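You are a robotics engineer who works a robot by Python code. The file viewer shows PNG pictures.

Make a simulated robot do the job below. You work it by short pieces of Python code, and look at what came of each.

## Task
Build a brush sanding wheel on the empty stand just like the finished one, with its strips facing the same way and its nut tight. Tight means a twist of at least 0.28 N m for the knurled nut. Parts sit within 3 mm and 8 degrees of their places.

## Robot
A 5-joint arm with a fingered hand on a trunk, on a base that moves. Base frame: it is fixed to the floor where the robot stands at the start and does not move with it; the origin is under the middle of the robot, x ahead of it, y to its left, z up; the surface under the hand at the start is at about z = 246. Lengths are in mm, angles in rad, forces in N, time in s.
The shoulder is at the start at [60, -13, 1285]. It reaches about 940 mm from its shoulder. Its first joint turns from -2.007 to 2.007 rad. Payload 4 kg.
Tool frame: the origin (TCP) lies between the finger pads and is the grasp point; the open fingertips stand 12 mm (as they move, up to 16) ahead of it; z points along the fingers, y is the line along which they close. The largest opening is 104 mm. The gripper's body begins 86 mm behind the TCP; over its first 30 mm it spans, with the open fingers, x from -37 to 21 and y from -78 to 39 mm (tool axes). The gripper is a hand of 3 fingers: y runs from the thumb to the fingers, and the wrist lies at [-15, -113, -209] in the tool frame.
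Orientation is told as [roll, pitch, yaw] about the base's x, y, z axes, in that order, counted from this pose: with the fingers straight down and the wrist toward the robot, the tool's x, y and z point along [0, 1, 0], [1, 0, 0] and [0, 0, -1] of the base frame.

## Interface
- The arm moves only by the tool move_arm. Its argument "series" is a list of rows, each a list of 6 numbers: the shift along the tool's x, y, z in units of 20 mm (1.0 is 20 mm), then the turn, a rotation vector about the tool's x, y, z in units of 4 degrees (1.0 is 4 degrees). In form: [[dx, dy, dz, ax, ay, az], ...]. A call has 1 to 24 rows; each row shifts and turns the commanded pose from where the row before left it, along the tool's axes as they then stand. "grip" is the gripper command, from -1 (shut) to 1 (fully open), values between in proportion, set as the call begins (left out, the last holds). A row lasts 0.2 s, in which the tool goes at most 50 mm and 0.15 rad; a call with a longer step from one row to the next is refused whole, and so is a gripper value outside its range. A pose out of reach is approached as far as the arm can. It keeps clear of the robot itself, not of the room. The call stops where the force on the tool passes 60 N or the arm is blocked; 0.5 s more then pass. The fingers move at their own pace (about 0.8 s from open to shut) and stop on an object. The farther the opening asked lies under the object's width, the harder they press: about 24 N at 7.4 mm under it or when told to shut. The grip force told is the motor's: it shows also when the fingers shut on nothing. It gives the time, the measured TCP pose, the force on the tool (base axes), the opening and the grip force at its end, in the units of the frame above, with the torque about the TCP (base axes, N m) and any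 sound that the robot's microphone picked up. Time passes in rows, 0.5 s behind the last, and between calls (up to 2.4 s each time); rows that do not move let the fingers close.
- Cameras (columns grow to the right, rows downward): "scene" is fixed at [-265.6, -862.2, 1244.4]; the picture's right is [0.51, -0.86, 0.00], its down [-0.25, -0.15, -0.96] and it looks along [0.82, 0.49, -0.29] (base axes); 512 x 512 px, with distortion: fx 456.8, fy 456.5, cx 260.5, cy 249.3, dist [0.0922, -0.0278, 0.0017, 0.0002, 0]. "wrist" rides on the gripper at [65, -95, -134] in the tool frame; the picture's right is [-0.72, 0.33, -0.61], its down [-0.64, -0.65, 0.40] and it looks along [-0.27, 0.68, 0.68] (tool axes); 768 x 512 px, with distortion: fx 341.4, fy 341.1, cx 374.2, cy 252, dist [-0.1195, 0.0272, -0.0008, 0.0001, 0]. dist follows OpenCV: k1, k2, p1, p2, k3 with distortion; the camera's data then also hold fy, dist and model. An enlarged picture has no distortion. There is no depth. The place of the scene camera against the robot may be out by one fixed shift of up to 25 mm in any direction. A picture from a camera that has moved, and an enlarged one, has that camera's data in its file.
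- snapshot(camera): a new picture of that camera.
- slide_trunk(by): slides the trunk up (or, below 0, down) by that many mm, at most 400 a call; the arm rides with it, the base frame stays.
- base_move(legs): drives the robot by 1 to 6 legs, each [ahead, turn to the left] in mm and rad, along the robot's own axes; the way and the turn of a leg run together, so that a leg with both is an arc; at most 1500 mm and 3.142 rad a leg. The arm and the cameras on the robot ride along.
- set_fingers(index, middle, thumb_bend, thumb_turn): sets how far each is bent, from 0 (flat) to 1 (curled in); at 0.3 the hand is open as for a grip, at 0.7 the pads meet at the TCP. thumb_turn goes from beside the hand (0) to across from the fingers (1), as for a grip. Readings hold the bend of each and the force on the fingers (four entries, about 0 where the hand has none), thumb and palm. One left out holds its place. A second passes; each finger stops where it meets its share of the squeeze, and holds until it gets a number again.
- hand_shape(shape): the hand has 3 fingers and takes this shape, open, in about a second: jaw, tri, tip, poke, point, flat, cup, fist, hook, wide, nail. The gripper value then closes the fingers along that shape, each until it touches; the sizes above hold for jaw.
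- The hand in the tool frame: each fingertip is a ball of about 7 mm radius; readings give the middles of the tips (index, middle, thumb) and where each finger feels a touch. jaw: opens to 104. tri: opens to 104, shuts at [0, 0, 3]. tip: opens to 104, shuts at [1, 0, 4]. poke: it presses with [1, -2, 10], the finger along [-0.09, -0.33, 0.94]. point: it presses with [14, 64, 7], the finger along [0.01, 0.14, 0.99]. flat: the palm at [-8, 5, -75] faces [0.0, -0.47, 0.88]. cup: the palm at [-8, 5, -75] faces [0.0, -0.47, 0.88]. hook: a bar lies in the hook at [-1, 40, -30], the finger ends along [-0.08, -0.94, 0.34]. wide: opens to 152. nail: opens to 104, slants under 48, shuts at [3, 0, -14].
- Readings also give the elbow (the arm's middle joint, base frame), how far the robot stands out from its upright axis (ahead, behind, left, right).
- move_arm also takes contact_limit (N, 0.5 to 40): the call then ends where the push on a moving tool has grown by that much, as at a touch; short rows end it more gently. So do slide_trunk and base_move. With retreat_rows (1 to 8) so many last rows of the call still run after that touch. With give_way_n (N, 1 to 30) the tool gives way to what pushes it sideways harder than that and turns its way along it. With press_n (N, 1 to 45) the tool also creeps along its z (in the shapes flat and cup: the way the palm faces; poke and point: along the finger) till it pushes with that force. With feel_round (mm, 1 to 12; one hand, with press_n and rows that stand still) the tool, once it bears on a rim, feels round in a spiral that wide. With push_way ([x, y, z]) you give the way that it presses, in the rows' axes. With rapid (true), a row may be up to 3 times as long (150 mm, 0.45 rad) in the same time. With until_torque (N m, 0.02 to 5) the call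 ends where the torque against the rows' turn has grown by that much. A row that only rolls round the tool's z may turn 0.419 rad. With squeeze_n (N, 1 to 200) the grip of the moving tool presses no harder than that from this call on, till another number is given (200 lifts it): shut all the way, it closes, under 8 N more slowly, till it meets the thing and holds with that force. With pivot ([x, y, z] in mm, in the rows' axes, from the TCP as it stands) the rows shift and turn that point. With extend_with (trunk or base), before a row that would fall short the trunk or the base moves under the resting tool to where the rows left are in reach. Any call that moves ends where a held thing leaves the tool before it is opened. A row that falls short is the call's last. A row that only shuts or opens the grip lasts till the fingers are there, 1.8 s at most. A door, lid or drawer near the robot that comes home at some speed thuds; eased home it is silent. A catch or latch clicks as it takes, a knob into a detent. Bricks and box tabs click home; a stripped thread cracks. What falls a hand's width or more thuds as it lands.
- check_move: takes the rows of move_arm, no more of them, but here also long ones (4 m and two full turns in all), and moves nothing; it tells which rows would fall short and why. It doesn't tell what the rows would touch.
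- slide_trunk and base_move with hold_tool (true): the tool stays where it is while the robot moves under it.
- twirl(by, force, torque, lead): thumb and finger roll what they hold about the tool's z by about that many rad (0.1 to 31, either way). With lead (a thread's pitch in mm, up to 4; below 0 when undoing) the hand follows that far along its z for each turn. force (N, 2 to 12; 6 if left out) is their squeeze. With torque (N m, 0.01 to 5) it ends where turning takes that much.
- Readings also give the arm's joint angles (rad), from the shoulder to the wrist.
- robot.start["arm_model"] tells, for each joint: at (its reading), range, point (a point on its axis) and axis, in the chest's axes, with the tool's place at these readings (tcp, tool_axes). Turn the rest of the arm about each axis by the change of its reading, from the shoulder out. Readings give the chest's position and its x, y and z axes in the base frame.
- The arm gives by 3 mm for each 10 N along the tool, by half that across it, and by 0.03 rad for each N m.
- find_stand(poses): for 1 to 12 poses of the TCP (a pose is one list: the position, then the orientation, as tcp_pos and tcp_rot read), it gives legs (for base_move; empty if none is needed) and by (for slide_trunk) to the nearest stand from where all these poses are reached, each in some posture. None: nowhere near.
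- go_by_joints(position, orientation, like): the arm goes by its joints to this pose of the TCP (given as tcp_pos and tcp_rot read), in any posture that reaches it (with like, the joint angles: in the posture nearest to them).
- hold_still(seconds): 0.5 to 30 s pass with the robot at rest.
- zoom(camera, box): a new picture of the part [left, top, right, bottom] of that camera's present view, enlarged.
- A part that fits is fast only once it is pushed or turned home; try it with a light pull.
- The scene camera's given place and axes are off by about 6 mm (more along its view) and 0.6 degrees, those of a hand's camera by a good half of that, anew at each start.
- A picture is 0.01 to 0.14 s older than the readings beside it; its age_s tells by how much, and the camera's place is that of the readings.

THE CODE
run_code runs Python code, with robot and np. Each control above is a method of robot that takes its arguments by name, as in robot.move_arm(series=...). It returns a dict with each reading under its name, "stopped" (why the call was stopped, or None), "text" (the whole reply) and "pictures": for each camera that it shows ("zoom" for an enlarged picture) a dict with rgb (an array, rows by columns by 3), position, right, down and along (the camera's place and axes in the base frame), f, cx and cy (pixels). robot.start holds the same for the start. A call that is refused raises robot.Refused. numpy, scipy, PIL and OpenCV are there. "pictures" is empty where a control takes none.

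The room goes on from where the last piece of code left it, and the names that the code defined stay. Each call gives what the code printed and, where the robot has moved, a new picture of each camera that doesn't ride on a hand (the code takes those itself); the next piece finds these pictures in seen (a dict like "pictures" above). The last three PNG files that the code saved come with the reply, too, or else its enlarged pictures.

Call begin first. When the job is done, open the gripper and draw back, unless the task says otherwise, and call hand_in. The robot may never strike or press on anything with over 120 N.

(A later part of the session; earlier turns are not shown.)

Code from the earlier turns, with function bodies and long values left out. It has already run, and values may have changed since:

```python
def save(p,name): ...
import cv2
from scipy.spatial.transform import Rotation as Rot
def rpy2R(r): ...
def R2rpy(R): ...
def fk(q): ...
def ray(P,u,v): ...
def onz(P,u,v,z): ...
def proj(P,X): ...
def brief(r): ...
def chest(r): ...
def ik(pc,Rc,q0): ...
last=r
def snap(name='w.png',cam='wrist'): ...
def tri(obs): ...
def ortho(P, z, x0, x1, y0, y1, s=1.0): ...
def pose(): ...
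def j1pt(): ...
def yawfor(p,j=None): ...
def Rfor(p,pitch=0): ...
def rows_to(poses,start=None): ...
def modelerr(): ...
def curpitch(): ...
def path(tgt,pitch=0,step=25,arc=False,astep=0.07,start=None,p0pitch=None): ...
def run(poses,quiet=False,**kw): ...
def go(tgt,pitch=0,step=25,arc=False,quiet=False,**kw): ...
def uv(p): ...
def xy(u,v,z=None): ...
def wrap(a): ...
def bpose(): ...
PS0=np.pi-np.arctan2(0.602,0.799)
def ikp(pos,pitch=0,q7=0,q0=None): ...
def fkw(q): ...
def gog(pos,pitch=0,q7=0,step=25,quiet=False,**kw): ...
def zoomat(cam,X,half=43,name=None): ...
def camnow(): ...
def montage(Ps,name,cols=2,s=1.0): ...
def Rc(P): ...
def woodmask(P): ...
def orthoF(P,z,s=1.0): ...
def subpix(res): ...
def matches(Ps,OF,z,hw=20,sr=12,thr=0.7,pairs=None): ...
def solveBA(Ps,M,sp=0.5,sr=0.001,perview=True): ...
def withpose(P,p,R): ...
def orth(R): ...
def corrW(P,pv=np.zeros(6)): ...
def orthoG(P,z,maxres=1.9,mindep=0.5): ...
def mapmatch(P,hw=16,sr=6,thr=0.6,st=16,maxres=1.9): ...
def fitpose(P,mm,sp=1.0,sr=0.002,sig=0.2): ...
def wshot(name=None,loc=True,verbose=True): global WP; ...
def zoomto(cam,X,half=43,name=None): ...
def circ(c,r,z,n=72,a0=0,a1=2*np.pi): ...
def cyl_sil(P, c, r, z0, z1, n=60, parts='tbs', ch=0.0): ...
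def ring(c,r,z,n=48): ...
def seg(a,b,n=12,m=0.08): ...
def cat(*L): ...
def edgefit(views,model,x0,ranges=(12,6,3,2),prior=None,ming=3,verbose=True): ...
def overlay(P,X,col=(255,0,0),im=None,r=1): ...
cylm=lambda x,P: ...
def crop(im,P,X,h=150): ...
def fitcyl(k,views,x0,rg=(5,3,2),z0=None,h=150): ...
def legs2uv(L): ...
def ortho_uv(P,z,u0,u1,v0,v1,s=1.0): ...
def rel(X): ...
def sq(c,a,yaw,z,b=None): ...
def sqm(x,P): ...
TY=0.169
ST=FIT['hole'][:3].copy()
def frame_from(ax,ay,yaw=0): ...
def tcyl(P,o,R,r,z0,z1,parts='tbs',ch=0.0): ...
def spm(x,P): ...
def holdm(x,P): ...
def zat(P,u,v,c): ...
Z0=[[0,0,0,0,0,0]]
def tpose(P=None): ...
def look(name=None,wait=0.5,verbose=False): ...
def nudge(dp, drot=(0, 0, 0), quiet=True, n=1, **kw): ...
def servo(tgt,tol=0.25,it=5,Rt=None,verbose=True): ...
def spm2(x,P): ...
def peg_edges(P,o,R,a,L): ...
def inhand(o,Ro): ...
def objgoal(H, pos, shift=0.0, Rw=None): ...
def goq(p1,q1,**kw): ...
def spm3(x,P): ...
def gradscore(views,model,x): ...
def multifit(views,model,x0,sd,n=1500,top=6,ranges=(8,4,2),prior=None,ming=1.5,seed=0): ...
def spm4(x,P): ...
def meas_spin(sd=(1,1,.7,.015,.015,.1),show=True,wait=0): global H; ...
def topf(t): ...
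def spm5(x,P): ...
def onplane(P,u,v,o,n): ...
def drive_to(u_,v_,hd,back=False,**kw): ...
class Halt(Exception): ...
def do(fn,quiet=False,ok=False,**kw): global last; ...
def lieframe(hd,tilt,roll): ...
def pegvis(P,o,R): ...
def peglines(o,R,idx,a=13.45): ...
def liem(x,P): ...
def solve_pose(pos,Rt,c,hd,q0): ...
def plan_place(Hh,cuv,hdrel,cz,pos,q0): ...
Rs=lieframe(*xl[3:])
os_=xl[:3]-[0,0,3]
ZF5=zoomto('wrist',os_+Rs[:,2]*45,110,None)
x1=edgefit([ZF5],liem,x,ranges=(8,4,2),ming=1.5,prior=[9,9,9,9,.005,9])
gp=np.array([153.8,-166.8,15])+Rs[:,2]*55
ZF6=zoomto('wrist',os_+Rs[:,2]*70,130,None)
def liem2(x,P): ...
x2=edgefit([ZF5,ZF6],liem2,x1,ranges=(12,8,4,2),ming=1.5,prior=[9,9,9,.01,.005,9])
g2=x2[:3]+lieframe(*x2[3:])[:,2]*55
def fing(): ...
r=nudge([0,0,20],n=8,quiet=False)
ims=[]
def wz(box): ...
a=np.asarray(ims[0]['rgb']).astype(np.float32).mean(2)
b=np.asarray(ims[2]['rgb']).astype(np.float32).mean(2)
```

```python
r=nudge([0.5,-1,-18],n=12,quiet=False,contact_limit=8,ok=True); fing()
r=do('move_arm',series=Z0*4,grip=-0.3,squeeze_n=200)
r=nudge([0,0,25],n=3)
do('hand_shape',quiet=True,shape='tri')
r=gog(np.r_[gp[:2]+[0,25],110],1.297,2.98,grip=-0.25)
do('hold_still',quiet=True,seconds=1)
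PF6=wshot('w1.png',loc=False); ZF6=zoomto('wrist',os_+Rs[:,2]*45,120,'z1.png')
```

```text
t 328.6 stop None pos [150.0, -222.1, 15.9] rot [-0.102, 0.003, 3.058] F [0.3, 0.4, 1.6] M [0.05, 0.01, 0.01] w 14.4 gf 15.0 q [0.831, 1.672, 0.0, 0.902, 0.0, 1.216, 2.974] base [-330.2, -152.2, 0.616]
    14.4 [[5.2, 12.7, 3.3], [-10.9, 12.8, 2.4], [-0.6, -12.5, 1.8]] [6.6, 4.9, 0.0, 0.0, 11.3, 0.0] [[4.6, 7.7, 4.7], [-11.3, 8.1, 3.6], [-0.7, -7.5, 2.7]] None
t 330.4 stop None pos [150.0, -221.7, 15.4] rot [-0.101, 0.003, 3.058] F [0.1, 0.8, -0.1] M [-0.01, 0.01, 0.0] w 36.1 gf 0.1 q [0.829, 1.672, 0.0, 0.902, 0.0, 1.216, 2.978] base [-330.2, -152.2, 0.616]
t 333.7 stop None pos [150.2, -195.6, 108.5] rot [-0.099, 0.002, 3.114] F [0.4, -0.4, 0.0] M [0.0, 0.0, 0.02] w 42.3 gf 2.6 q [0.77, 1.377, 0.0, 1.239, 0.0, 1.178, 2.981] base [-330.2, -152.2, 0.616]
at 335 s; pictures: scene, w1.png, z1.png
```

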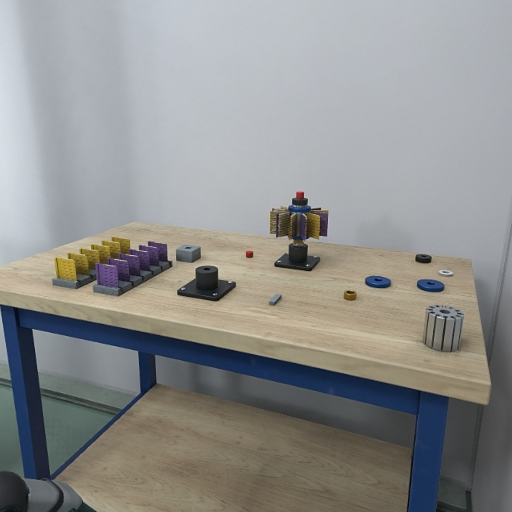

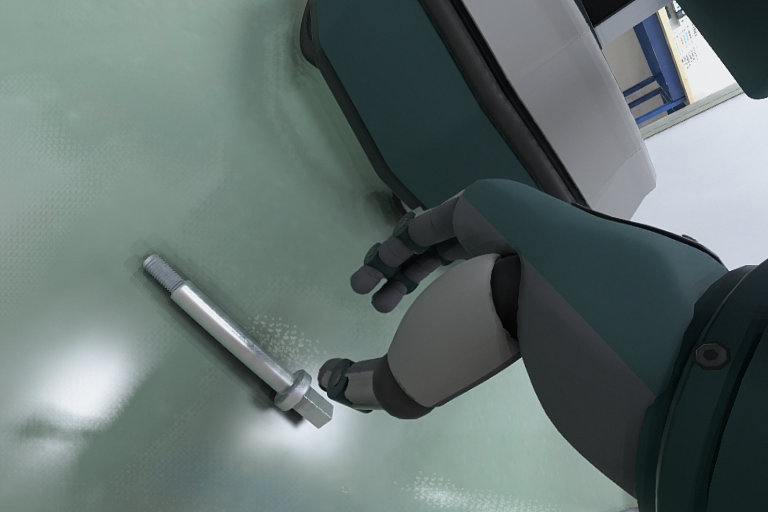

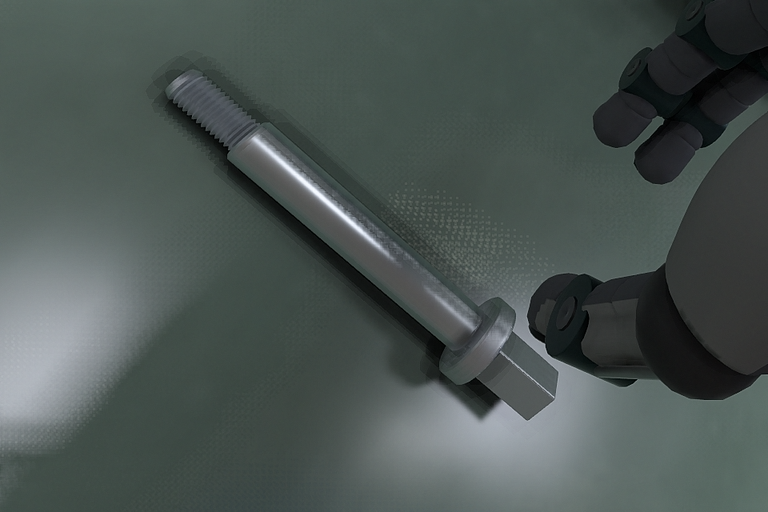

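```python
res=[]
A_=onz(ZF6,478,341,15.5); B_=onz(ZF6,182,83,7); d=B_-A_; hd=np.arctan2(d[1],d[0]); print(A_,np.linalg.norm(d),hd)
for roll in np.arange(-0.75,0.8,0.15):
    x0=np.r_[A_-3*d/np.linalg.norm(d),hd,-0.068,roll]
    ZF6['idx']=pegvis(ZF6,x0[:3],lieframe(*x0[3:]))
    x=edgefit([ZF6],liem,x0,ranges=(8,4,2),ming=1.5,prior=[9,9,.1,9,.0005,9],verbose=False)
    sc=gradscore([ZF6],lambda x,P:peglines(x[:3],lieframe(*x[3:]),P['idx']),x); res.append((sc,x,ZF6['idx']))
_,xl,ZF6['idx']=max(res,key=lambda t:t[0]); print(xl,[round(t[0],1) for t in res])
save({'rgb':overlay(ZF6,liem(xl,ZF6)[0])},'m.png')
Rs=lieframe(*xl[3:]); os_=xl[:3]; gp=os_+Rs[:,2]*45
q,e=ikp(gp,1.297,2.99); pg,Rg=fkw(q); print(Rg.T,Rs[:,2]); Hh=(Rg.T@(os_-gp),Rg.T@Rs)
for v_ in (150,50,-50,-150,-250):
    print(v_,plan_place(Hh,(-95,v_),-np.pi/2,1350,np.r_[ST[:2],ST[2]+29],[-1.2,1.3,0,2.0,0,-1.7,1.57]))
```

```text
[ 164.249 -168.915   15.5  ] 129.08802016316804 -1.70170550760213
[ 165.635 -168.09    20.048   -1.7     -0.068    0.56 ] [np.float64(7.9), np.float64(7.9), np.float64(7.9), np.float64(5.3), np.float64(5.3), np.float64(5.3), np.float64(5.3), np.float64(5.3), np.float64(8.0), np.float64(8.0), np.float64(7.9)]
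[[-0.066 -0.994 -0.092]
 [-0.998  0.066 -0.   ]
 [ 0.006  0.091 -0.996]] [-0.129 -0.989 -0.068]
150 (np.float64(0.46664257070678694), array([-0.827,  1.623,  1.278, -1.349,  1.506]), np.float64(0.0), array([ 241.866, -220.094]), 107)
50 (np.float64(0.5833759571052408), array([-0.944,  1.575,  1.504, -1.527,  1.506]), np.float64(0.0), array([ 227.77 , -244.007]), 107)
-50 (np.float64(0.7226185139342594), array([-1.083,  1.561,  1.655, -1.664,  1.506]), np.float64(0.0), array([ 214.737, -274.435]), 107)
-150 (np.float64(-0.686612539761926), array([-1.244,  1.563,  1.748, -1.759,  1.506]), np.float64(0.0), array([ 205.079, -311.599]), 107)
-250 (np.float64(-0.5075176695777595), array([-1.424,  1.567,  1.791, -1.806,  1.506]), np.float64(0.0), array([ 201.511, -354.003]), 107)
at 335 s; pictures: m.png
```

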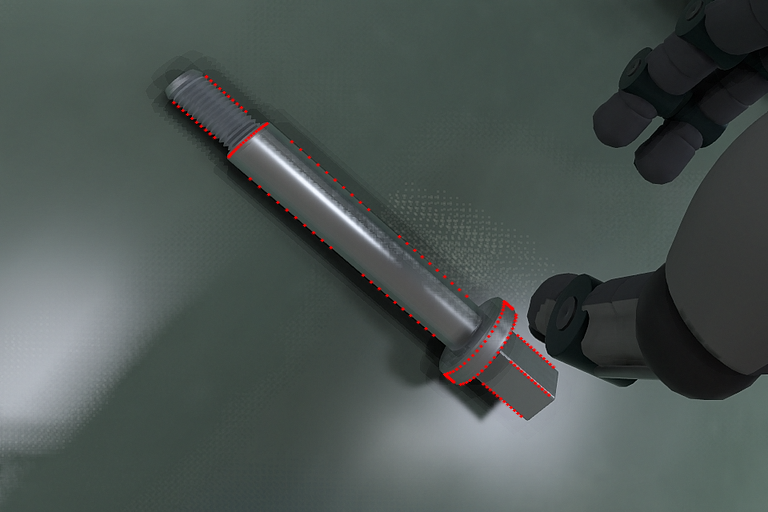

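```python
os_=np.array([164.6,-165.9,15.5]); gp=os_+Rs[:,2]*55
fy=np.mean([t[1] for t in last['fingertips'][:2]]); print(fy)
yax=np.array([-0.995,0.10,0])
t0=gp-yax*(fy+3.5)
r=gog(np.r_[t0[:2],45],1.297,2.99,step=15)
r=nudge([0,0,-18],n=12,quiet=False,contact_limit=2.5,ok=True); fing()
r=nudge([0,0,-0.5],quiet=False); fing()
r=nudge(yax*17,n=12,quiet=False); fing()
r=nudge([0,0,6],n=6)
r=gog(np.r_[[150,-196],110],1.297,2.98)
def fit_lying(X0):
    global ZF6
    do('hold_still',quiet=True,seconds=1)
    wshot(None,loc=False); ZF6=zoomto('wrist',X0[:3]+lieframe(*X0[3:])[:,2]*45,120)
    res=[]
    for dx in (-6,-3,0,3,6):
      for roll in np.arange(-0.75,0.8,0.3):
        x0=np.array([X0[0]+dx,X0[1],X0[3]-dx/220,roll]); mk=lambda x:np.array([x[0],x[1],15.5,x[2],-0.068,x[3]])
        ZF6['idx']=pegvis(ZF6,mk(x0)[:3],lieframe(*mk(x0)[3:]))
        x=edgefit([ZF6],lambda x,P:liem(mk(x),P),x0,ranges=(8,4,2),ming=1.5,verbose=False)
        res.append((gradscore([ZF6],liem,mk(x)),mk(x),ZF6['idx']))
    sc,x,ZF6['idx']=max(res,key=lambda t:t[0]); print(x,sc)
    save({'rgb':overlay(ZF6,liem(x,ZF6)[0])},'m.png'); return x
xl=fit_lying(np.array([153.5,-165,15.5,-1.66,-0.068,-0.3]))
```

```text
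26.6
t 336.3 stop None pos [186.2, -225.3, 45.5] rot [-0.091, -0.009, 3.062] F [0.0, -1.5, -0.9] M [0.02, -0.02, -0.01] w 39.0 gf 0.1 q [0.817, 1.7, 0.0, 0.723, 0.0, 1.377, 2.99] base [-330.2, -152.2, 0.616]
EXTRA move_arm {'stopped in row 12': "the force on the tool changed by as much as was asked; the commanded pose now lies on the row's line, as far along as the tool got"}
t 339.3 stop stopped in row 12: the force on the tool changed by as much as was asked; the commanded pose now lies on the row's line, as far along as the tool got pos [186.9, -223.7, 29.6] rot [-0.092, -0.005, 3.061] F [0.3, -1.2, 1.2] M [-0.01, 0.04, -0.01] w 38.9 gf 0.0 q [0.813, 1.766, 0.0, 0.628, 0.0, 1.403, 2.991] base [-330.2, -152.2, 0.616]
    38.9 [[8.0, 26.0, 4.2], [-9.0, 26.0, 3.6], [0.1, -26.0, 2.6]] [0.9, 0.1, 0.0, 0.0, 0.0, 0.1] [[3.9, 28.4, 11.3], None, None] None
t 339.6 stop None pos [186.9, -223.9, 29.7] rot [-0.092, -0.005, 3.061] F [0.1, 0.9, 0.9] M [0.01, 0.06, 0.04] w 39.0 gf 0.1 q [0.815, 1.766, 0.0, 0.628, 0.0, 1.403, 2.991] base [-330.2, -152.2, 0.616]
    39.0 [[8.0, 26.0, 4.2], [-9.0, 26.0, 3.6], [0.1, -26.0, 2.6]] [1.8, 0.1, 0.0, 0.0, 0.0, 0.1] [[3.2, 28.7, 12.4], None, None] None
t 342.4 stop None pos [170.2, -222.3, 30.3] rot [-0.094, -0.005, 3.06] F [0.6, 1.5, 0.8] M [0.05, 0.06, -0.01] w 39.3 gf 0.1 q [0.817, 1.689, 0.0, 0.799, 0.0, 1.309, 2.988] base [-330.2, -152.2, 0.616]
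    39.3 [[8.0, 26.0, 4.2], [-9.0, 26.0, 3.6], [0.1, -26.0, 2.6]] [0.0, 1.6, 0.1, 0.0, 0.0, 0.0] [None, [-7.5, 23.5, 12.2], None] None
t 345.2 stop None pos [150.2, -194.9, 111.5] rot [-0.093, 0.01, 3.111] F [-1.0, 0.3, -0.3] M [0.03, 0.0, -0.01] w 39.4 gf 0.1 q [0.766, 1.361, 0.0, 1.257, 0.0, 1.164, 2.986] base [-330.2, -152.2, 0.616]
[ 151.55  -164.779   15.5     -1.646   -0.068   -0.143] 5.925020626869412
at 346 s; pictures: scene, m.png
```

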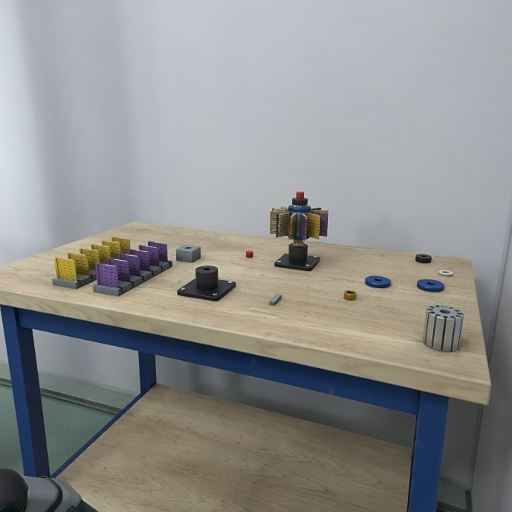

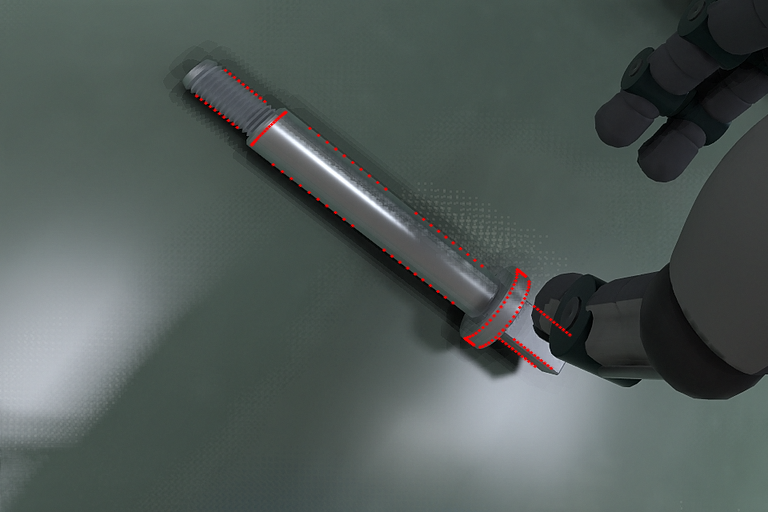

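```python
Rs=lieframe(*xl[3:]); os_=xl[:3]; gp=os_+Rs[:,2]*44.5; print(gp)
r=gog(np.r_[gp[:2],30],1.297,2.995,step=15,grip=-0.35)
do('hold_still',quiet=True,seconds=0.5)
e=gp-pose()[0]; print(e)
r=nudge([e[0],e[1],-12],n=4,quiet=False,contact_limit=3,ok=True)
r=nudge([0,0,-7],n=7,quiet=False,contact_limit=2.5,ok=True); fing()
r=do('move_arm',series=Z0*6,grip=-1,squeeze_n=22); fing()
r=do('hold_still',seconds=1); fing()
ims=[snap(None)]
r=nudge([0,0,25],n=10,quiet=False); fing()
for i in range(3):
    do('hold_still',quiet=True,seconds=3); fing(); ims.append(snap(None))
montage([cv2.resize(np.asarray(i['rgb'])[180:460,200:520],None,fx=2,fy=2,interpolation=cv2.INTER_CUBIC) for i in ims],'m.png')
```

```text
[ 148.218 -209.051   12.476]
t 348.1 stop None pos [147.0, -208.0, 28.9] rot [-0.094, -0.004, 3.081] F [-0.2, -0.2, 0.4] M [-0.03, 0.03, -0.02] w 33.4 gf 0.0 q [0.798, 1.623, 0.0, 0.976, 0.0, 1.201, 2.986] base [-330.2, -152.2, 0.616]
[  1.218  -1.051 -16.424]
t 349.8 stop None pos [147.5, -209.8, 16.7] rot [-0.096, -0.004, 3.081] F [-0.2, 0.7, -0.6] M [0.02, -0.02, -0.02] w 33.4 gf 0.0 q [0.801, 1.667, 0.0, 0.916, 0.0, 1.215, 2.985] base [-330.2, -152.2, 0.616]
EXTRA move_arm {'stopped in row 6': "the force on the tool changed by as much as was asked; the commanded pose now lies on the row's line, as far along as the tool got"}
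t 351.4 stop stopped in row 6: the force on the tool changed by as much as was asked; the commanded pose now lies on the row's line, as far along as the tool got pos [149.3, -209.4, 13.6] rot [-0.094, -0.004, 3.081] F [0.3, -0.1, 0.0] M [-0.02, -0.01, 0.01] w 33.4 gf 0.0 q [0.799, 1.682, 0.0, 0.897, 0.0, 1.22, 2.986] base [-330.2, -152.2, 0.616]
    33.4 [[8.8, 23.4, 3.4], [-9.1, 24.7, 4.1], [-0.2, -24.8, 3.1]] [0.3, 0.0, 0.0, 0.0, 0.0, 0.0] None None
t 353.8 stop None pos [148.9, -210.6, 14.2] rot [-0.096, -0.006, 3.08] F [-0.8, 0.5, 1.2] M [-0.03, 0.04, 0.0] w 7.7 gf 21.9 q [0.801, 1.682, 0.0, 0.895, 0.0, 1.222, 2.985] base [-330.2, -152.2, 0.616]
    7.7 [[11.0, 10.6, 3.9], [-8.0, 10.5, 4.2], [-0.3, -13.4, 1.9]] [13.0, 11.1, 0.0, 0.1, 21.2, 0.0] [[11.4, 7.8, 4.7], [-7.8, 7.4, 2.8], [-0.2, -9.6, 2.4]] [-1.42, 0.79, 2.29]
t 354.8 stop None pos [148.9, -210.5, 14.2] rot [-0.096, -0.006, 3.08] F [-2.1, -0.3, 0.5] M [-0.04, 0.03, -0.02] w 7.7 gf 22.6 q [0.801, 1.682, 0.0, 0.895, 0.0, 1.222, 2.985] base [-330.2, -152.2, 0.616]
    7.7 [[11.0, 10.6, 3.9], [-8.0, 10.5, 4.2], [-0.3, -13.4, 1.9]] [12.7, 11.1, 0.0, 0.0, 21.1, 0.0] [[11.4, 8.1, 5.3], [-8.0, 7.0, 3.0], [-0.5, -9.8, 2.2]] [-1.71, -0.26, 1.25]
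t 357.1 stop None pos [147.7, -209.6, 38.4] rot [-0.094, -0.004, 3.08] F [1.0, -0.6, -1.8] M [0.01, 0.03, -0.02] w 6.8 gf 22.6 q [0.801, 1.593, 0.0, 1.005, 0.0, 1.199, 2.985] base [-330.2, -152.2, 0.616]
    6.8 [[11.0, 10.6, 3.9], [-8.4, 9.9, 4.0], [1.0, -13.8, 2.3]] [10.4, 10.5, 0.1, 0.1, 21.0, 0.0] [[9.9, 6.1, 2.6], [-8.9, 5.4, 3.4], [1.2, -10.0, 3.1]] None
    6.9 [[10.2, 10.1, 3.9], [-8.8, 10.1, 3.9], [0.5, -13.9, 3.6]] [9.0, 12.5, 0.1, 0.1, 21.8, 0.0] [[8.6, 6.2, 3.3], [-7.3, 6.3, 3.6], [0.1, -8.4, 3.7]] [-0.25, -0.04, -2.72]
    7.3 [[8.8, 10.4, 4.2], [-7.0, 9.4, 3.8], [0.5, -13.9, 3.6]] [8.4, 13.7, 0.0, 0.0, 22.5, 0.1] [[8.5, 5.6, 3.0], [-7.4, 6.1, 3.0], [-0.1, -8.8, 2.1]] [0.05, -0.07, -2.73]
    6.5 [[8.8, 10.4, 4.2], [-7.2, 9.6, 3.4], [1.2, -14.5, 3.5]] [9.0, 12.6, 0.1, 0.0, 21.9, 0.1] [[9.1, 6.7, 2.6], [-6.6, 5.7, 2.0], [1.5, -8.8, 2.4]] [-0.03, 0.06, -2.59]
at 366 s; pictures: scene, m.png
```

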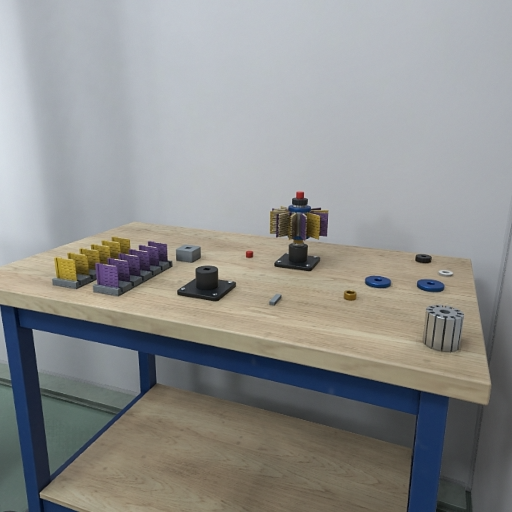

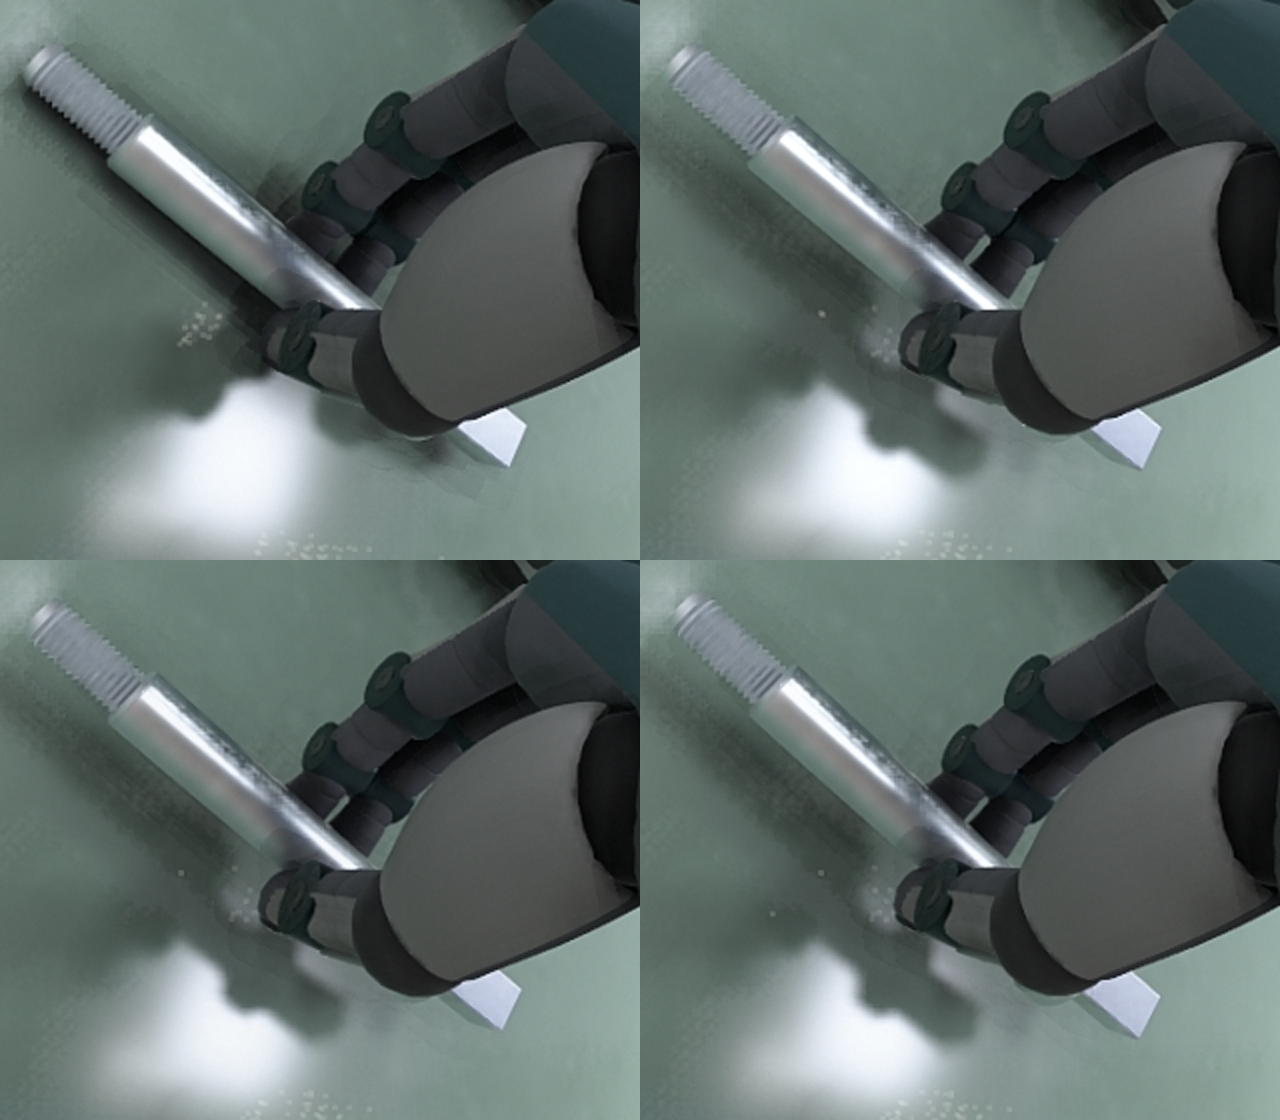

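```python
do('slide_trunk',quiet=True,by=330); 
p=pose()[0]
r=gog(xy(140,-240,430),0.645,2.45,step=25); fing()
r=gog(xy(190,-250,480),np.pi/2-PS0,np.pi/2,step=25); fing()
snap('w1.png')
do('slide_trunk',quiet=True,by=400); fing()
r=gog(xy(190,-250,1040),np.pi/2-PS0,np.pi/2,step=30); fing()
print(last['chest position'])
wshot('w.png',loc=False); Zs=zoomto('scene',pose()[0],50,'z1.png')
```

```text
t 373.5 stop None pos [177.5, -212.4, 431.3] rot [0.004, 0.65, -2.677] F [-0.8, 0.3, -2.5] M [0.01, -0.01, 0.02] w 7.6 gf 21.9 q [0.838, 1.161, 0.0, 1.787, 0.0, 0.19, 2.454] base [-330.2, -152.2, 0.616]
    7.6 [[10.2, 11.2, 3.6], [-11.4, 9.6, 2.8], [-1.1, -12.3, 2.4]] [8.4, 13.5, 0.0, 0.0, 20.9, 0.0] [[10.4, 7.2, 1.3], [-11.0, 5.5, 2.4], [-2.1, -8.4, 2.0]] None
EXTRA move_arm {'heard': 'thud', 'stopped in row 6': 'the held thing left the tool; the commanded pose is now the measured one'}
STOP move_arm stopped in row 6: the held thing left the tool; the commanded pose is now the measured one
Traceback (most recent call last):
  File "code68", line 5, in <module>
    r=gog(xy(190,-250,480),np.pi/2-PS0,np.pi/2,step=25); fing()
  File "code14", line 23, in gog
    return run(poses,quiet=quiet,**kw)
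  File "code11", line 24, in run
    r=do('move_arm',quiet=True,series=rows[i:i+24],**kw)
  File "code55", line 15, in do
    print('STOP',fn,r['stopped']); raise Halt(r['stopped'])
                                   ^^^^^^^^^^^^^^^^^^^^^^^^
Halt: stopped in row 6: the held thing left the tool; the commanded pose is now the measured one
at 375 s; pictures: scene
```

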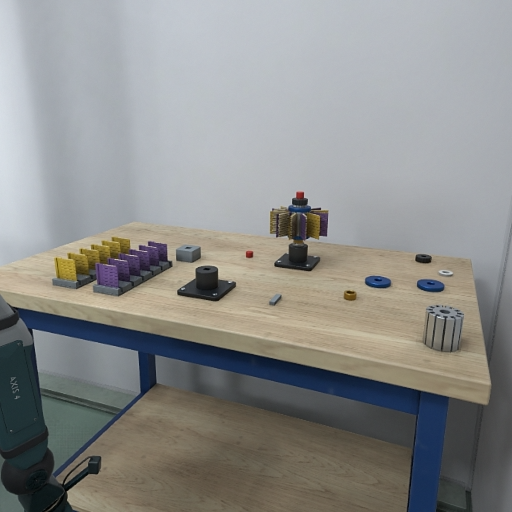

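```python
print(last['text'])
do('move_arm',quiet=True,series=Z0*2,grip=1.0,squeeze_n=200)
r=gog(xy(100,-240,560),0.645,1.2); r=gog(xy(100,-240,560),0.35,0)
do('hold_still',quiet=True,seconds=1.5)
PF1=wshot('w1.png',loc=False)
```

```text
time_s: 375.0
tcp_pos: [186.8, -214.4, 438.0]
tcp_rot: [0.25, 0.791, -2.379]
contact_force: [-0.1, -0.1, 0.1]
moment: [0.02, 0.01, 0.01]
gripper_width: 2.4
gripper_force: 21.9
shape: tri
bend: [0.71, 0.71, 0.69, 1.0]
finger forces: [0.0, 0.1, 0.1, 0.0, 0.1, 0.1]
fingertips: [[8.1, 3.1, 2.2], [-8.2, 4.3, 1.9], [-1.5, -1.8, -0.8]]
joint angles: [0.846, 1.152, 0.0, 1.918, 0.0, -0.166, 2.313]
elbow: [35.7, -194.5, 1010.1]
joints allow a turn about the tool's z of: [0.0, 0.0]
trunk travel left (down, up): [-420.0, 570.0]
robot x, y, heading: [-330.2, -152.2, 0.616]
stands out: [400.0, 286.0, 326.0, 395.0]
chest position: [-330.8, -154.0, 906.4]
chest axes: [[0.8173, 0.5762, 0.0], [-0.5762, 0.8173, 0.0001], [0.0001, -0.0001, 1.0]]
heard: thud
stops so far: 1
stopped in row 6: the held thing left the tool; the commanded pose is now the measured one
t 384.7 stop None pos [140.1, -218.1, 561.9] rot [0.003, 0.646, -1.52] F [0.3, 0.5, 0.3] M [-0.02, 0.0, -0.01] w 96.7 gf 0.1 q [0.935, 0.801, 0.0, 1.983, 0.0, 0.356, 1.201] base [-330.2, -152.2, 0.616]
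t 389.6 stop None pos [138.3, -219.3, 558.6] rot [0.003, 0.353, -0.277] F [-0.4, -0.6, 0.1] M [0.0, 0.01, 0.02] w 96.7 gf 0.1 q [0.885, 0.768, 0.0, 2.093, 0.0, -0.01, 0.005] base [-330.2, -152.2, 0.616]
at 392 s; pictures: scene, w1.png
```

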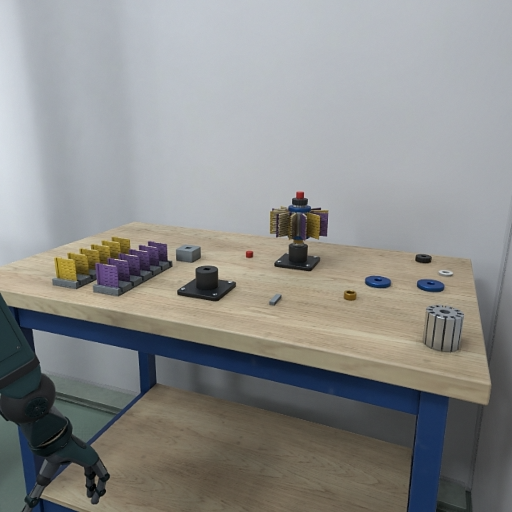

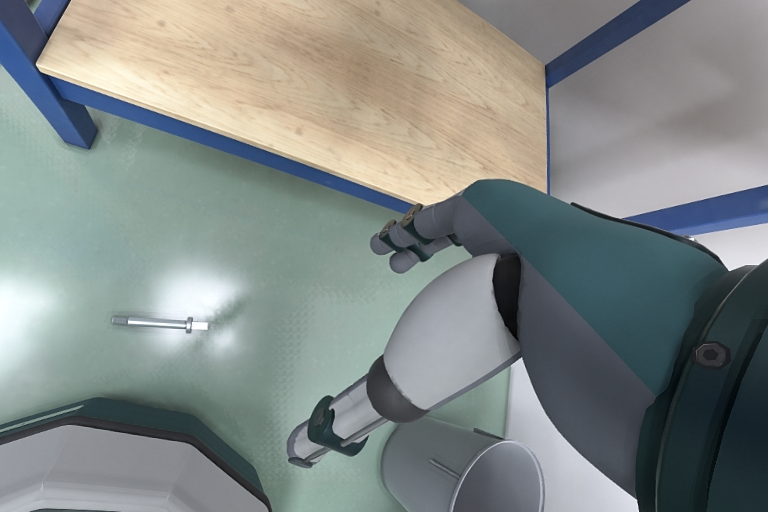

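```python
r=gog(xy(120,-330,720),0.0,0)
do('hand_shape',quiet=True,shape='jaw')
ims=[]
def sview(): return zoomto('scene',pose()[0]-pose()[1][:,2]*40,55)['rgb']
for (i,t,tt) in [(0.6,0.5,1),(0.7,0.5,1),(0.75,0.5,1),(0.8,0.5,1),(0.85,0.55,1),(0.9,0.6,1),(1.0,0.65,1),(1.0,0.75,1),(1.0,0.9,1)]:
    r=do('set_fingers',quiet=True,index=i,middle=i,thumb_bend=t,thumb_turn=tt); print(i,t,r['bend'],r['fingertips'],r['finger forces']); ims.append(sview())
for sh in ('hook',):
    r=do('hand_shape',quiet=True,shape=sh); print(sh,r['bend'],r['fingertips']); ims.append(sview())
    for g in (0,-1):
        r=do('move_arm',quiet=True,series=Z0*2,grip=g); print(sh,g,r['bend'],r['fingertips'],r['gripper_width']); ims.append(sview())
montage(ims,'m.png',4,0.7)
```

```text
t 395.9 stop None pos [174.4, -305.6, 721.5] rot [-0.006, 0.0, -0.408] F [-0.7, 0.1, 0.2] M [0.01, 0.01, -0.05] w 96.7 gf 0.1 q [1.031, 0.367, 0.0, 2.21, 0.0, -0.08, -0.01] base [-330.2, -152.2, 0.616]
0.6 0.5 [0.53, 0.6, 0.5, 1.0] [[6.1, 27.0, 6.2], [-11.4, 19.8, 4.3], [0.1, -34.5, 3.1]] [0.1, 0.0, 0.1, 0.1, 0.0, 0.0]
0.7 0.5 [0.7, 0.7, 0.55, 1.0] [[5.9, 6.5, 4.3], [-10.5, 7.4, 4.0], [0.1, -34.5, 3.1]] [0.1, 0.0, 0.0, 0.1, 0.0, 0.0]
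0.75 0.5 [0.75, 0.75, 0.55, 1.0] [[4.9, -2.4, -3.0], [-10.1, -2.8, -5.2], [0.1, -34.5, 3.1]] [0.0, 0.0, 0.0, 0.0, 0.1, 0.0]
0.8 0.5 [0.79, 0.8, 0.55, 1.0] [[5.0, -10.9, -12.8], [-9.2, -9.1, -15.9], [0.1, -34.5, 3.1]] [0.1, 0.0, 0.1, 0.0, 0.0, 0.1]
0.85 0.55 [0.84, 0.85, 0.43, 1.0] [[4.0, -16.0, -24.3], [-9.0, -14.1, -28.2], [-0.3, -27.8, 3.2]] [0.0, 0.0, 0.1, 0.0, 0.1, 0.0]
0.9 0.6 [0.89, 0.9, 0.45, 1.0] [[4.1, -16.1, -36.5], [-9.3, -14.1, -38.9], [-0.1, -21.5, 3.2]] [0.0, 0.0, 0.1, 0.0, 0.0, 0.0]
1.0 0.65 [0.97, 0.99, 0.43, 1.0] [[4.7, -10.9, -52.1], [-8.9, -9.3, -55.8], [0.5, -13.9, 3.4]] [0.1, 0.0, 0.0, 0.0, 0.0, 0.1]
1.0 0.75 [1.0, 1.0, 0.81, 0.99] [[5.2, -5.6, -58.4], [-8.2, -6.8, -57.0], [1.9, 2.5, -2.4]] [0.0, 0.0, 0.0, 0.0, 0.0, 0.0]
1.0 0.9 [1.0, 1.0, 0.86, 0.97] [[5.9, -4.3, -57.7], [-8.2, -6.8, -57.0], [5.2, 13.4, -8.3]] [0.1, 0.0, 0.0, 0.1, 0.0, 0.0]
hook [0.58, 0.52, 0.75, 0.16] [[7.6, 33.5, -15.8], [-10.5, 37.2, -10.2], [49.6, 48.8, -42.0]]
hook 0 [0.81, 0.78, 0.77, 0.14] [[7.5, 10.4, -32.4], [-10.1, 13.3, -27.9], [48.6, 48.2, -41.3]] 20.1
hook -1 [0.99, 0.98, 0.81, 0.13] [[6.5, 2.2, -57.3], [-9.8, 2.7, -54.6], [39.1, 53.3, -44.0]] 0.0
at 412 s; pictures: scene, m.png
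```

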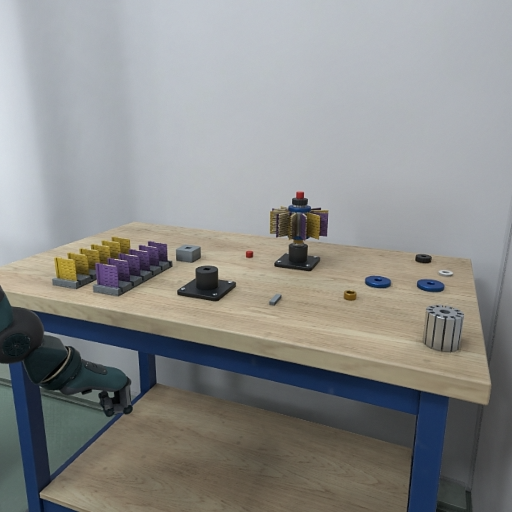

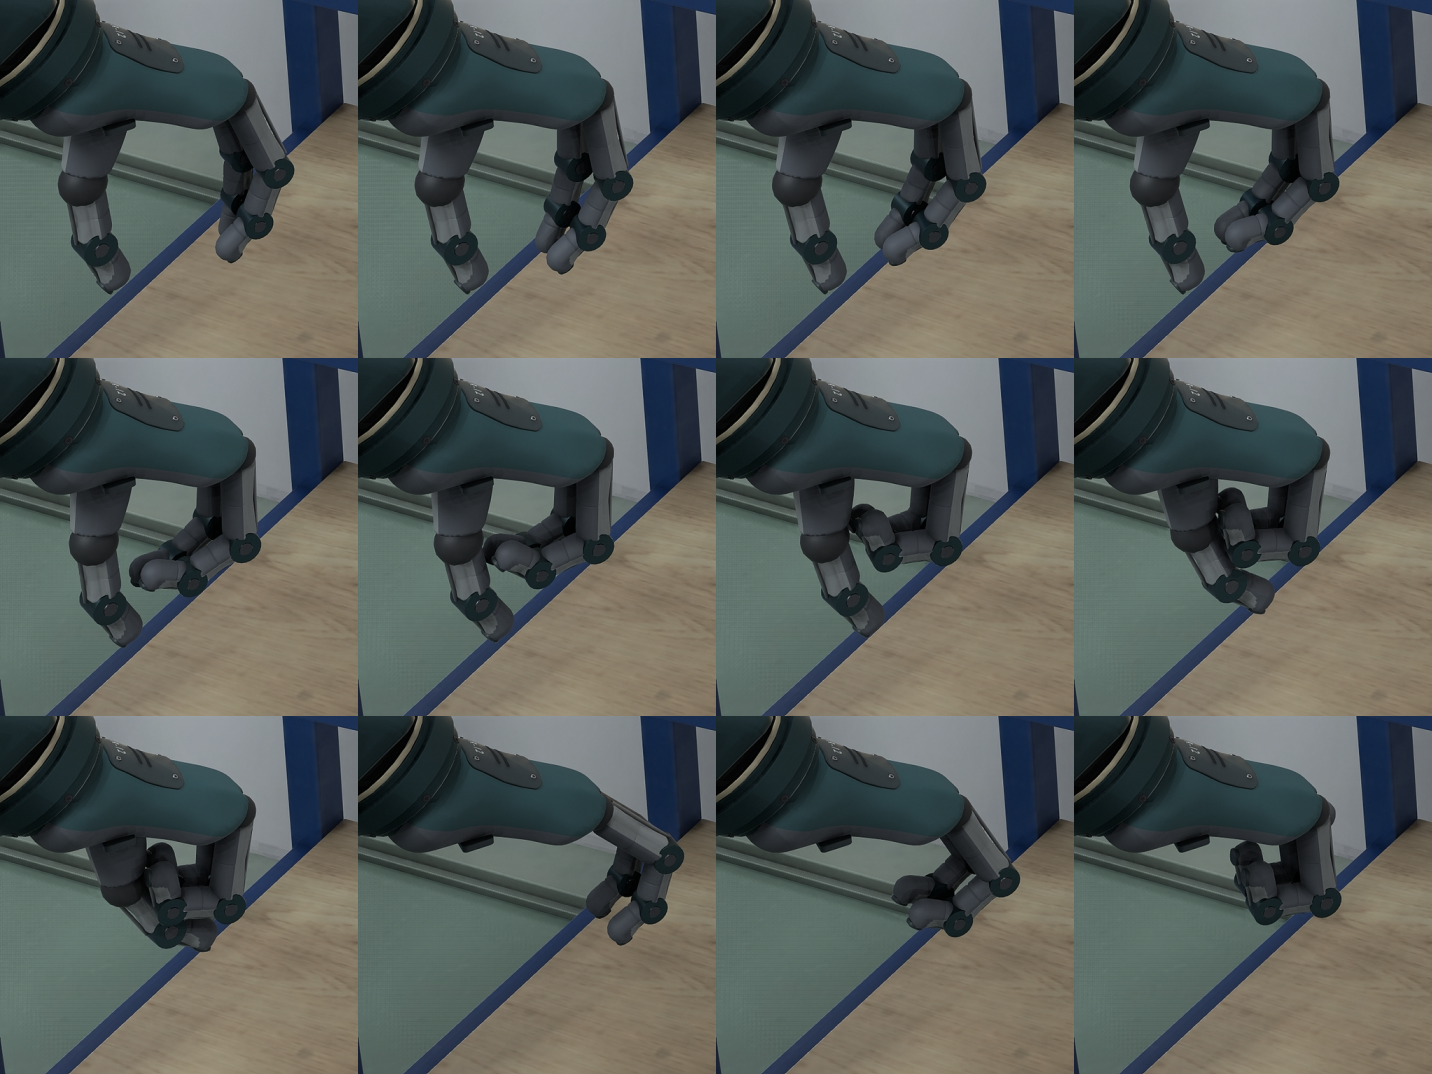

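```python
do('hand_shape',quiet=True,shape='tri')
A_=onz(PF1,190,325,15.5); B_=onz(PF1,111,319,7); d=B_-A_; hd=np.arctan2(d[1],d[0]); print(uv(A_),uv(B_),np.linalg.norm(d),hd-TY)
gp=A_+d/np.linalg.norm(d)*41
a=hd-TY-np.pi/2; print('arm dir',a,'J1 line',[ (uv(gp)-r_*np.array([np.cos(a),np.sin(a)])-15*np.array([-np.sin(a),np.cos(a)])).round() for r_ in (400,450,500,550)],uv(j1pt()),uv(bpose()))
```

```text
[  64.848 -151.992] [ 49.518 -20.699] 132.45825110802892 1.6870320525685911
arm dir 0.11623572577369456 J1 line [array([-335., -173.]), array([-385., -178.]), array([-435., -184.]), array([-484., -190.])] [-297.891  -70.409] [-351.095  -94.493]
at 413 s; pictures: scene
```

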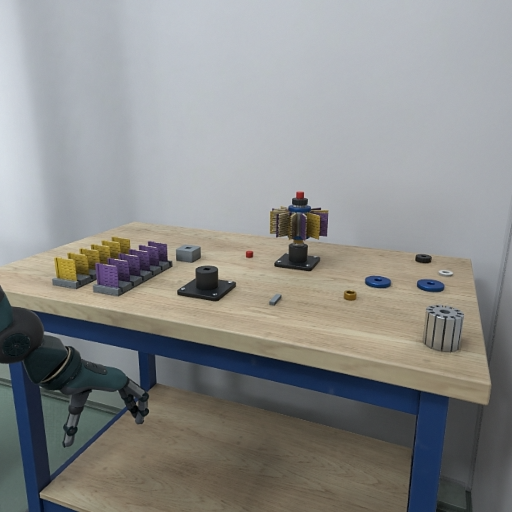

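```python
r=gog(xy(110,-150,640),0.2,0,quiet=True)
do('slide_trunk',quiet=True,by=200)
do('base_move',quiet=True,legs=[[0,float(wrap(0.0+TY-bpose()[2]))]])
do('base_move',quiet=True,legs=[[-72,0]])
do('base_move',quiet=True,legs=[[0,float(wrap(0.36+TY-bpose()[2]))]])
print(uv(bpose()),uv(j1pt()),bpose()[2]-TY)
r=gog(xy(70,-150,680),0.2,0,quiet=True)
do('slide_trunk',quiet=True,by=-200); do('slide_trunk',quiet=True,by=-310)
r=gog(xy(70,-150,130),0.2,0); print(last['chest position'])
def fit_lying(X0,dxs=(-6,-3,0,3,6),name='m.png'):
    global ZF6
    do('hold_still',quiet=True,seconds=0.5)
    wshot(None,loc=False); ZF6=zoomto('wrist',X0[:3]+lieframe(*X0[3:])[:,2]*50,125)
    res=[]; n=np.array([-np.sin(X0[3]),np.cos(X0[3])]); t=np.array([np.cos(X0[3]),np.sin(X0[3])])
    mk=lambda x:np.array([x[0],x[1],X0[2],x[2],-0.068,x[3]])
    ZF6['idx']=[]
    body=lambda x,P:tuple(a[:-12] if False else a for a in liem(mk(np.r_[x,0]),dict(P,idx=[0])))
    xb=multifit([ZF6],body,[X0[0],X0[1],X0[3]],[4,4,.04],n=1500,top=8)
    for roll in np.arange(-0.75,0.8,0.15):
        x0=np.r_[xb,roll]; ZF6['idx']=pegvis(ZF6,mk(x0)[:3],lieframe(*mk(x0)[3:]))
        x=edgefit([ZF6],lambda x,P:liem(mk(x),P),x0,ranges=(5,3,2),ming=1.5,verbose=False)
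        res.append((gradscore([ZF6],lambda x,P:peglines(x[:3],lieframe(*x[3:]),P['idx']),mk(x)),mk(x),ZF6['idx']))
    sc,x,ZF6['idx']=max(res,key=lambda t:t[0]); print(x,sc)
    save({'rgb':overlay(ZF6,liem(x,ZF6)[0])},name); return x
xl=fit_lying(np.r_[A_[:2]-3*d[:2]/132,15.5,hd,-0.068,0])
```

```text
[-421.708  -95.125] [-366.513  -74.69 ] 0.368
t 432.7 stop None pos [93.4, -135.9, 129.5] rot [0.001, 0.203, -0.037] F [0.0, 0.1, -0.4] M [0.02, 0.01, 0.02] w 103.3 gf 0.0 q [0.565, 1.129, 0.0, 1.976, 0.0, -0.407, 0.002] base [-399.7, -164.6, 0.536]
[-400.6, -166.1, 600.0]
fit [  89.186 -142.411    1.858] n 133 med px 0.28
[  89.35  -142.372   15.5      1.861   -0.068    0.068] 7.5087029599595745
at 433 s; pictures: scene, m.png
```

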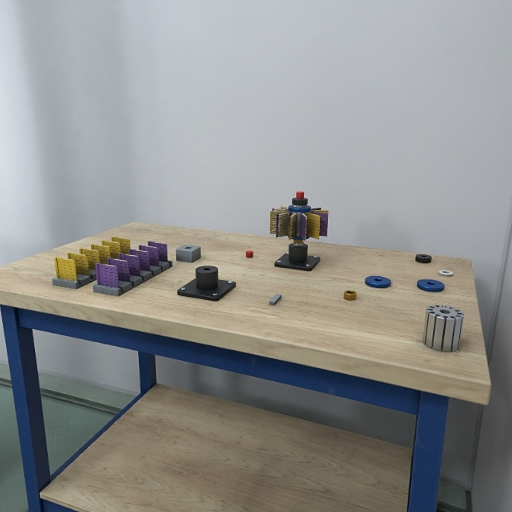

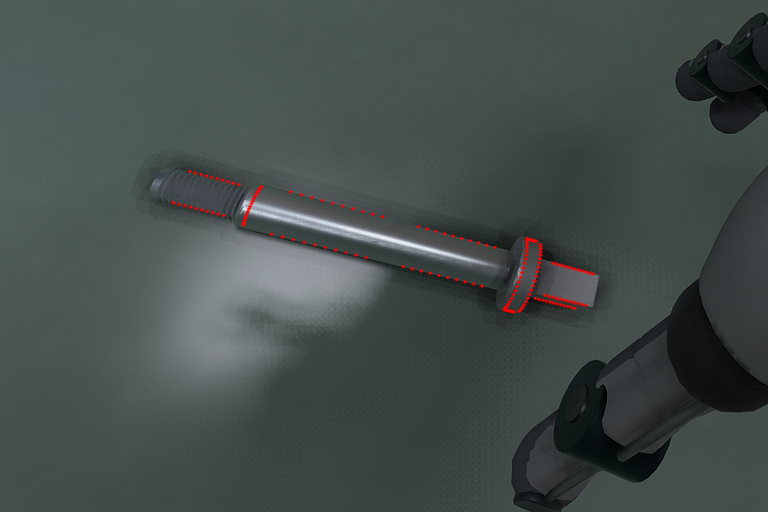

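```python
Rs=lieframe(*xl[3:]); os_=xl[:3]+[-1,0,0]; gp=os_+Rs[:,2]*43
Q7=-0.15
q,e=ikp(gp,0,Q7); pg,Rg=fkw(q); print(q,Rg.T,Rs[:,2])
Rs2=Rot.from_rotvec(np.cross(Rs[:,2],Rg[:,0])).as_matrix()@Rs
Hh=(np.array([-43,0,0]),Rg.T@Rs2)
for v_ in (150,0,-150,-300):
    print(v_,plan_place(Hh,(-95,v_),-np.pi/2,1350,np.r_[ST[:2],ST[2]+29],[-1.2,1.3,0,2.0,0,-1.7,1.57]))
r=gog(np.r_[gp[:2],32],0.0,Q7,step=15,grip=-0.25)
do('hold_still',quiet=True,seconds=0.5)
e=gp-pose()[0]; print(e)
r=nudge([e[0],e[1],-13],n=4,quiet=False,contact_limit=3,ok=True)
r=nudge([0,0,-9],n=9,quiet=False,contact_limit=2.5,ok=True); fing()
r=do('move_arm',series=Z0*8,grip=-1,squeeze_n=9); fing()
ims=[snap(None)]
r=nudge([0,0,25],n=8,quiet=False); fing(); ims.append(snap(None))
for i in range(4):
    do('hold_still',quiet=True,seconds=8); fing(); ims.append(snap(None))
def handmont(ims,cols=3,s=1.5): montage([cv2.resize(np.asarray(i['rgb'])[170:470,190:530],None,fx=s,fy=s,interpolation=cv2.INTER_CUBIC) for i in ims],'m.png',cols)
handmont(ims)
```

```text
[ 0.472  1.524  0.     1.798  0.    -0.826 -0.15 ] [[-0.177  0.98  -0.09 ]
 [ 0.984  0.177 -0.005]
 [ 0.011 -0.089 -0.996]] [-0.285  0.956 -0.068]
150 (np.float64(-0.04265453680801856), array([-0.828,  1.622,  1.28 , -1.33 ,  1.571]), np.float64(0.0), array([ 242.091, -219.504]), 107)
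0 (np.float64(0.14099051990416123), array([-1.012,  1.565,  1.589, -1.582,  1.571]), np.float64(0.0), array([ 221.092, -257.781]), 107)
-150 (np.float64(0.37521377802326006), array([-1.246,  1.562,  1.749, -1.74 ,  1.571]), np.float64(0.0), array([ 205.032, -311.045]), 107)
-300 (np.float64(0.6475311544476012), array([-1.518,  1.567,  1.796, -1.792,  1.571]), np.float64(0.0), array([ 202.475, -375.623]), 107)
t 435.3 stop None pos [75.5, -103.0, 31.8] rot [-0.093, 0.0, 0.178] F [-0.2, -0.1, -1.1] M [-0.01, 0.01, 0.02] w 35.9 gf 0.0 q [0.475, 1.466, 0.0, 1.859, 0.0, -0.834, -0.154] base [-399.7, -164.6, 0.536]
[  0.682   1.437 -19.422]
t 437.0 stop None pos [76.6, -100.7, 18.7] rot [-0.089, 0.002, 0.181] F [1.2, -0.5, 0.1] M [0.04, -0.01, -0.01] w 37.8 gf 0.0 q [0.471, 1.503, 0.0, 1.819, 0.0, -0.829, -0.15] base [-399.7, -164.6, 0.536]
EXTRA move_arm {'stopped in row 7': "the force on the tool changed by as much as was asked; the commanded pose now lies on the row's line, as far along as the tool got"}
t 439.0 stop stopped in row 7: the force on the tool changed by as much as was asked; the commanded pose now lies on the row's line, as far along as the tool got pos [78.3, -100.2, 12.8] rot [-0.089, 0.0, 0.181] F [-0.1, 0.8, 0.4] M [0.03, -0.02, -0.01] w 37.8 gf 0.1 q [0.471, 1.52, 0.0, 1.799, 0.0, -0.829, -0.152] base [-399.7, -164.6, 0.536]
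    37.8 [[8.9, 26.7, 3.9], [-8.4, 26.7, 3.9], [0.3, -27.1, 3.0]] [0.6, 0.0, 0.0, 0.0, 0.0, 0.1] [[13.3, 28.6, 12.5], None, None] None
t 441.8 stop None pos [78.3, -100.3, 12.4] rot [-0.089, 0.0, 0.181] F [-0.2, 0.5, 0.6] M [0.01, -0.01, 0.01] w 10.7 gf 8.9 q [0.473, 1.52, 0.0, 1.798, 0.0, -0.827, -0.152] base [-399.7, -164.6, 0.536]
    10.7 [[8.9, 11.1, 4.6], [-8.0, 12.0, 4.0], [-0.2, -14.1, 2.7]] [4.2, 4.4, 0.0, 0.0, 7.9, 0.0] [[9.4, 7.0, 4.0], [-9.4, 8.3, 3.5], [1.0, -9.8, 1.6]] [0.24, -0.06, 0.13]
t 443.7 stop None pos [77.4, -99.7, 38.8] rot [-0.089, 0.002, 0.181] F [-0.9, 0.3, -2.9] M [0.0, 0.0, -0.03] w 10.6 gf 9.4 q [0.471, 1.447, 0.0, 1.874, 0.0, -0.829, -0.15] base [-399.7, -164.6, 0.536]
    10.6 [[8.9, 11.1, 4.6], [-8.0, 12.0, 4.0], [0.3, -14.4, 3.1]] [3.7, 4.3, 0.1, 0.0, 7.9, 0.0] [[7.7, 6.5, 3.2], [-9.0, 6.1, 3.2], [0.6, -9.2, 2.0]] None
    10.6 [[8.9, 11.1, 4.6], [-8.0, 12.0, 4.0], [0.3, -14.4, 3.1]] [3.8, 4.3, 0.1, 0.1, 8.0, 0.1] [[8.0, 6.2, 3.0], [-9.1, 7.1, 3.0], [0.7, -8.3, 2.6]] [-0.01, 0.09, -2.57]
    10.6 [[8.9, 11.1, 4.6], [-8.0, 12.0, 4.0], [0.3, -14.4, 3.1]] [3.9, 4.3, 0.0, 0.0, 7.8, 0.1] [[7.3, 6.3, 2.7], [-8.7, 7.0, 3.4], [0.9, -9.1, 1.5]] [-0.06, -0.06, -2.56]
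    10.8 [[8.9, 11.1, 4.6], [-8.9, 11.9, 4.8], [0.0, -13.9, 3.3]] [3.6, 4.2, 0.0, 0.0, 7.5, 0.0] [[9.6, 5.7, 3.3], [-9.6, 6.9, 3.4], [0.0, -8.8, 2.2]] [0.08, -0.11, -2.57]
    10.7 [[8.9, 11.1, 4.6], [-8.9, 11.9, 4.8], [1.3, -15.4, 3.7]] [4.3, 3.8, 0.1, 0.1, 7.9, 0.1] [[9.4, 6.1, 2.9], [-9.4, 6.5, 3.1], [1.1, -9.2, 1.9]] [-0.11, 0.0, -2.6]
at 476 s; pictures: scene, m.png
```

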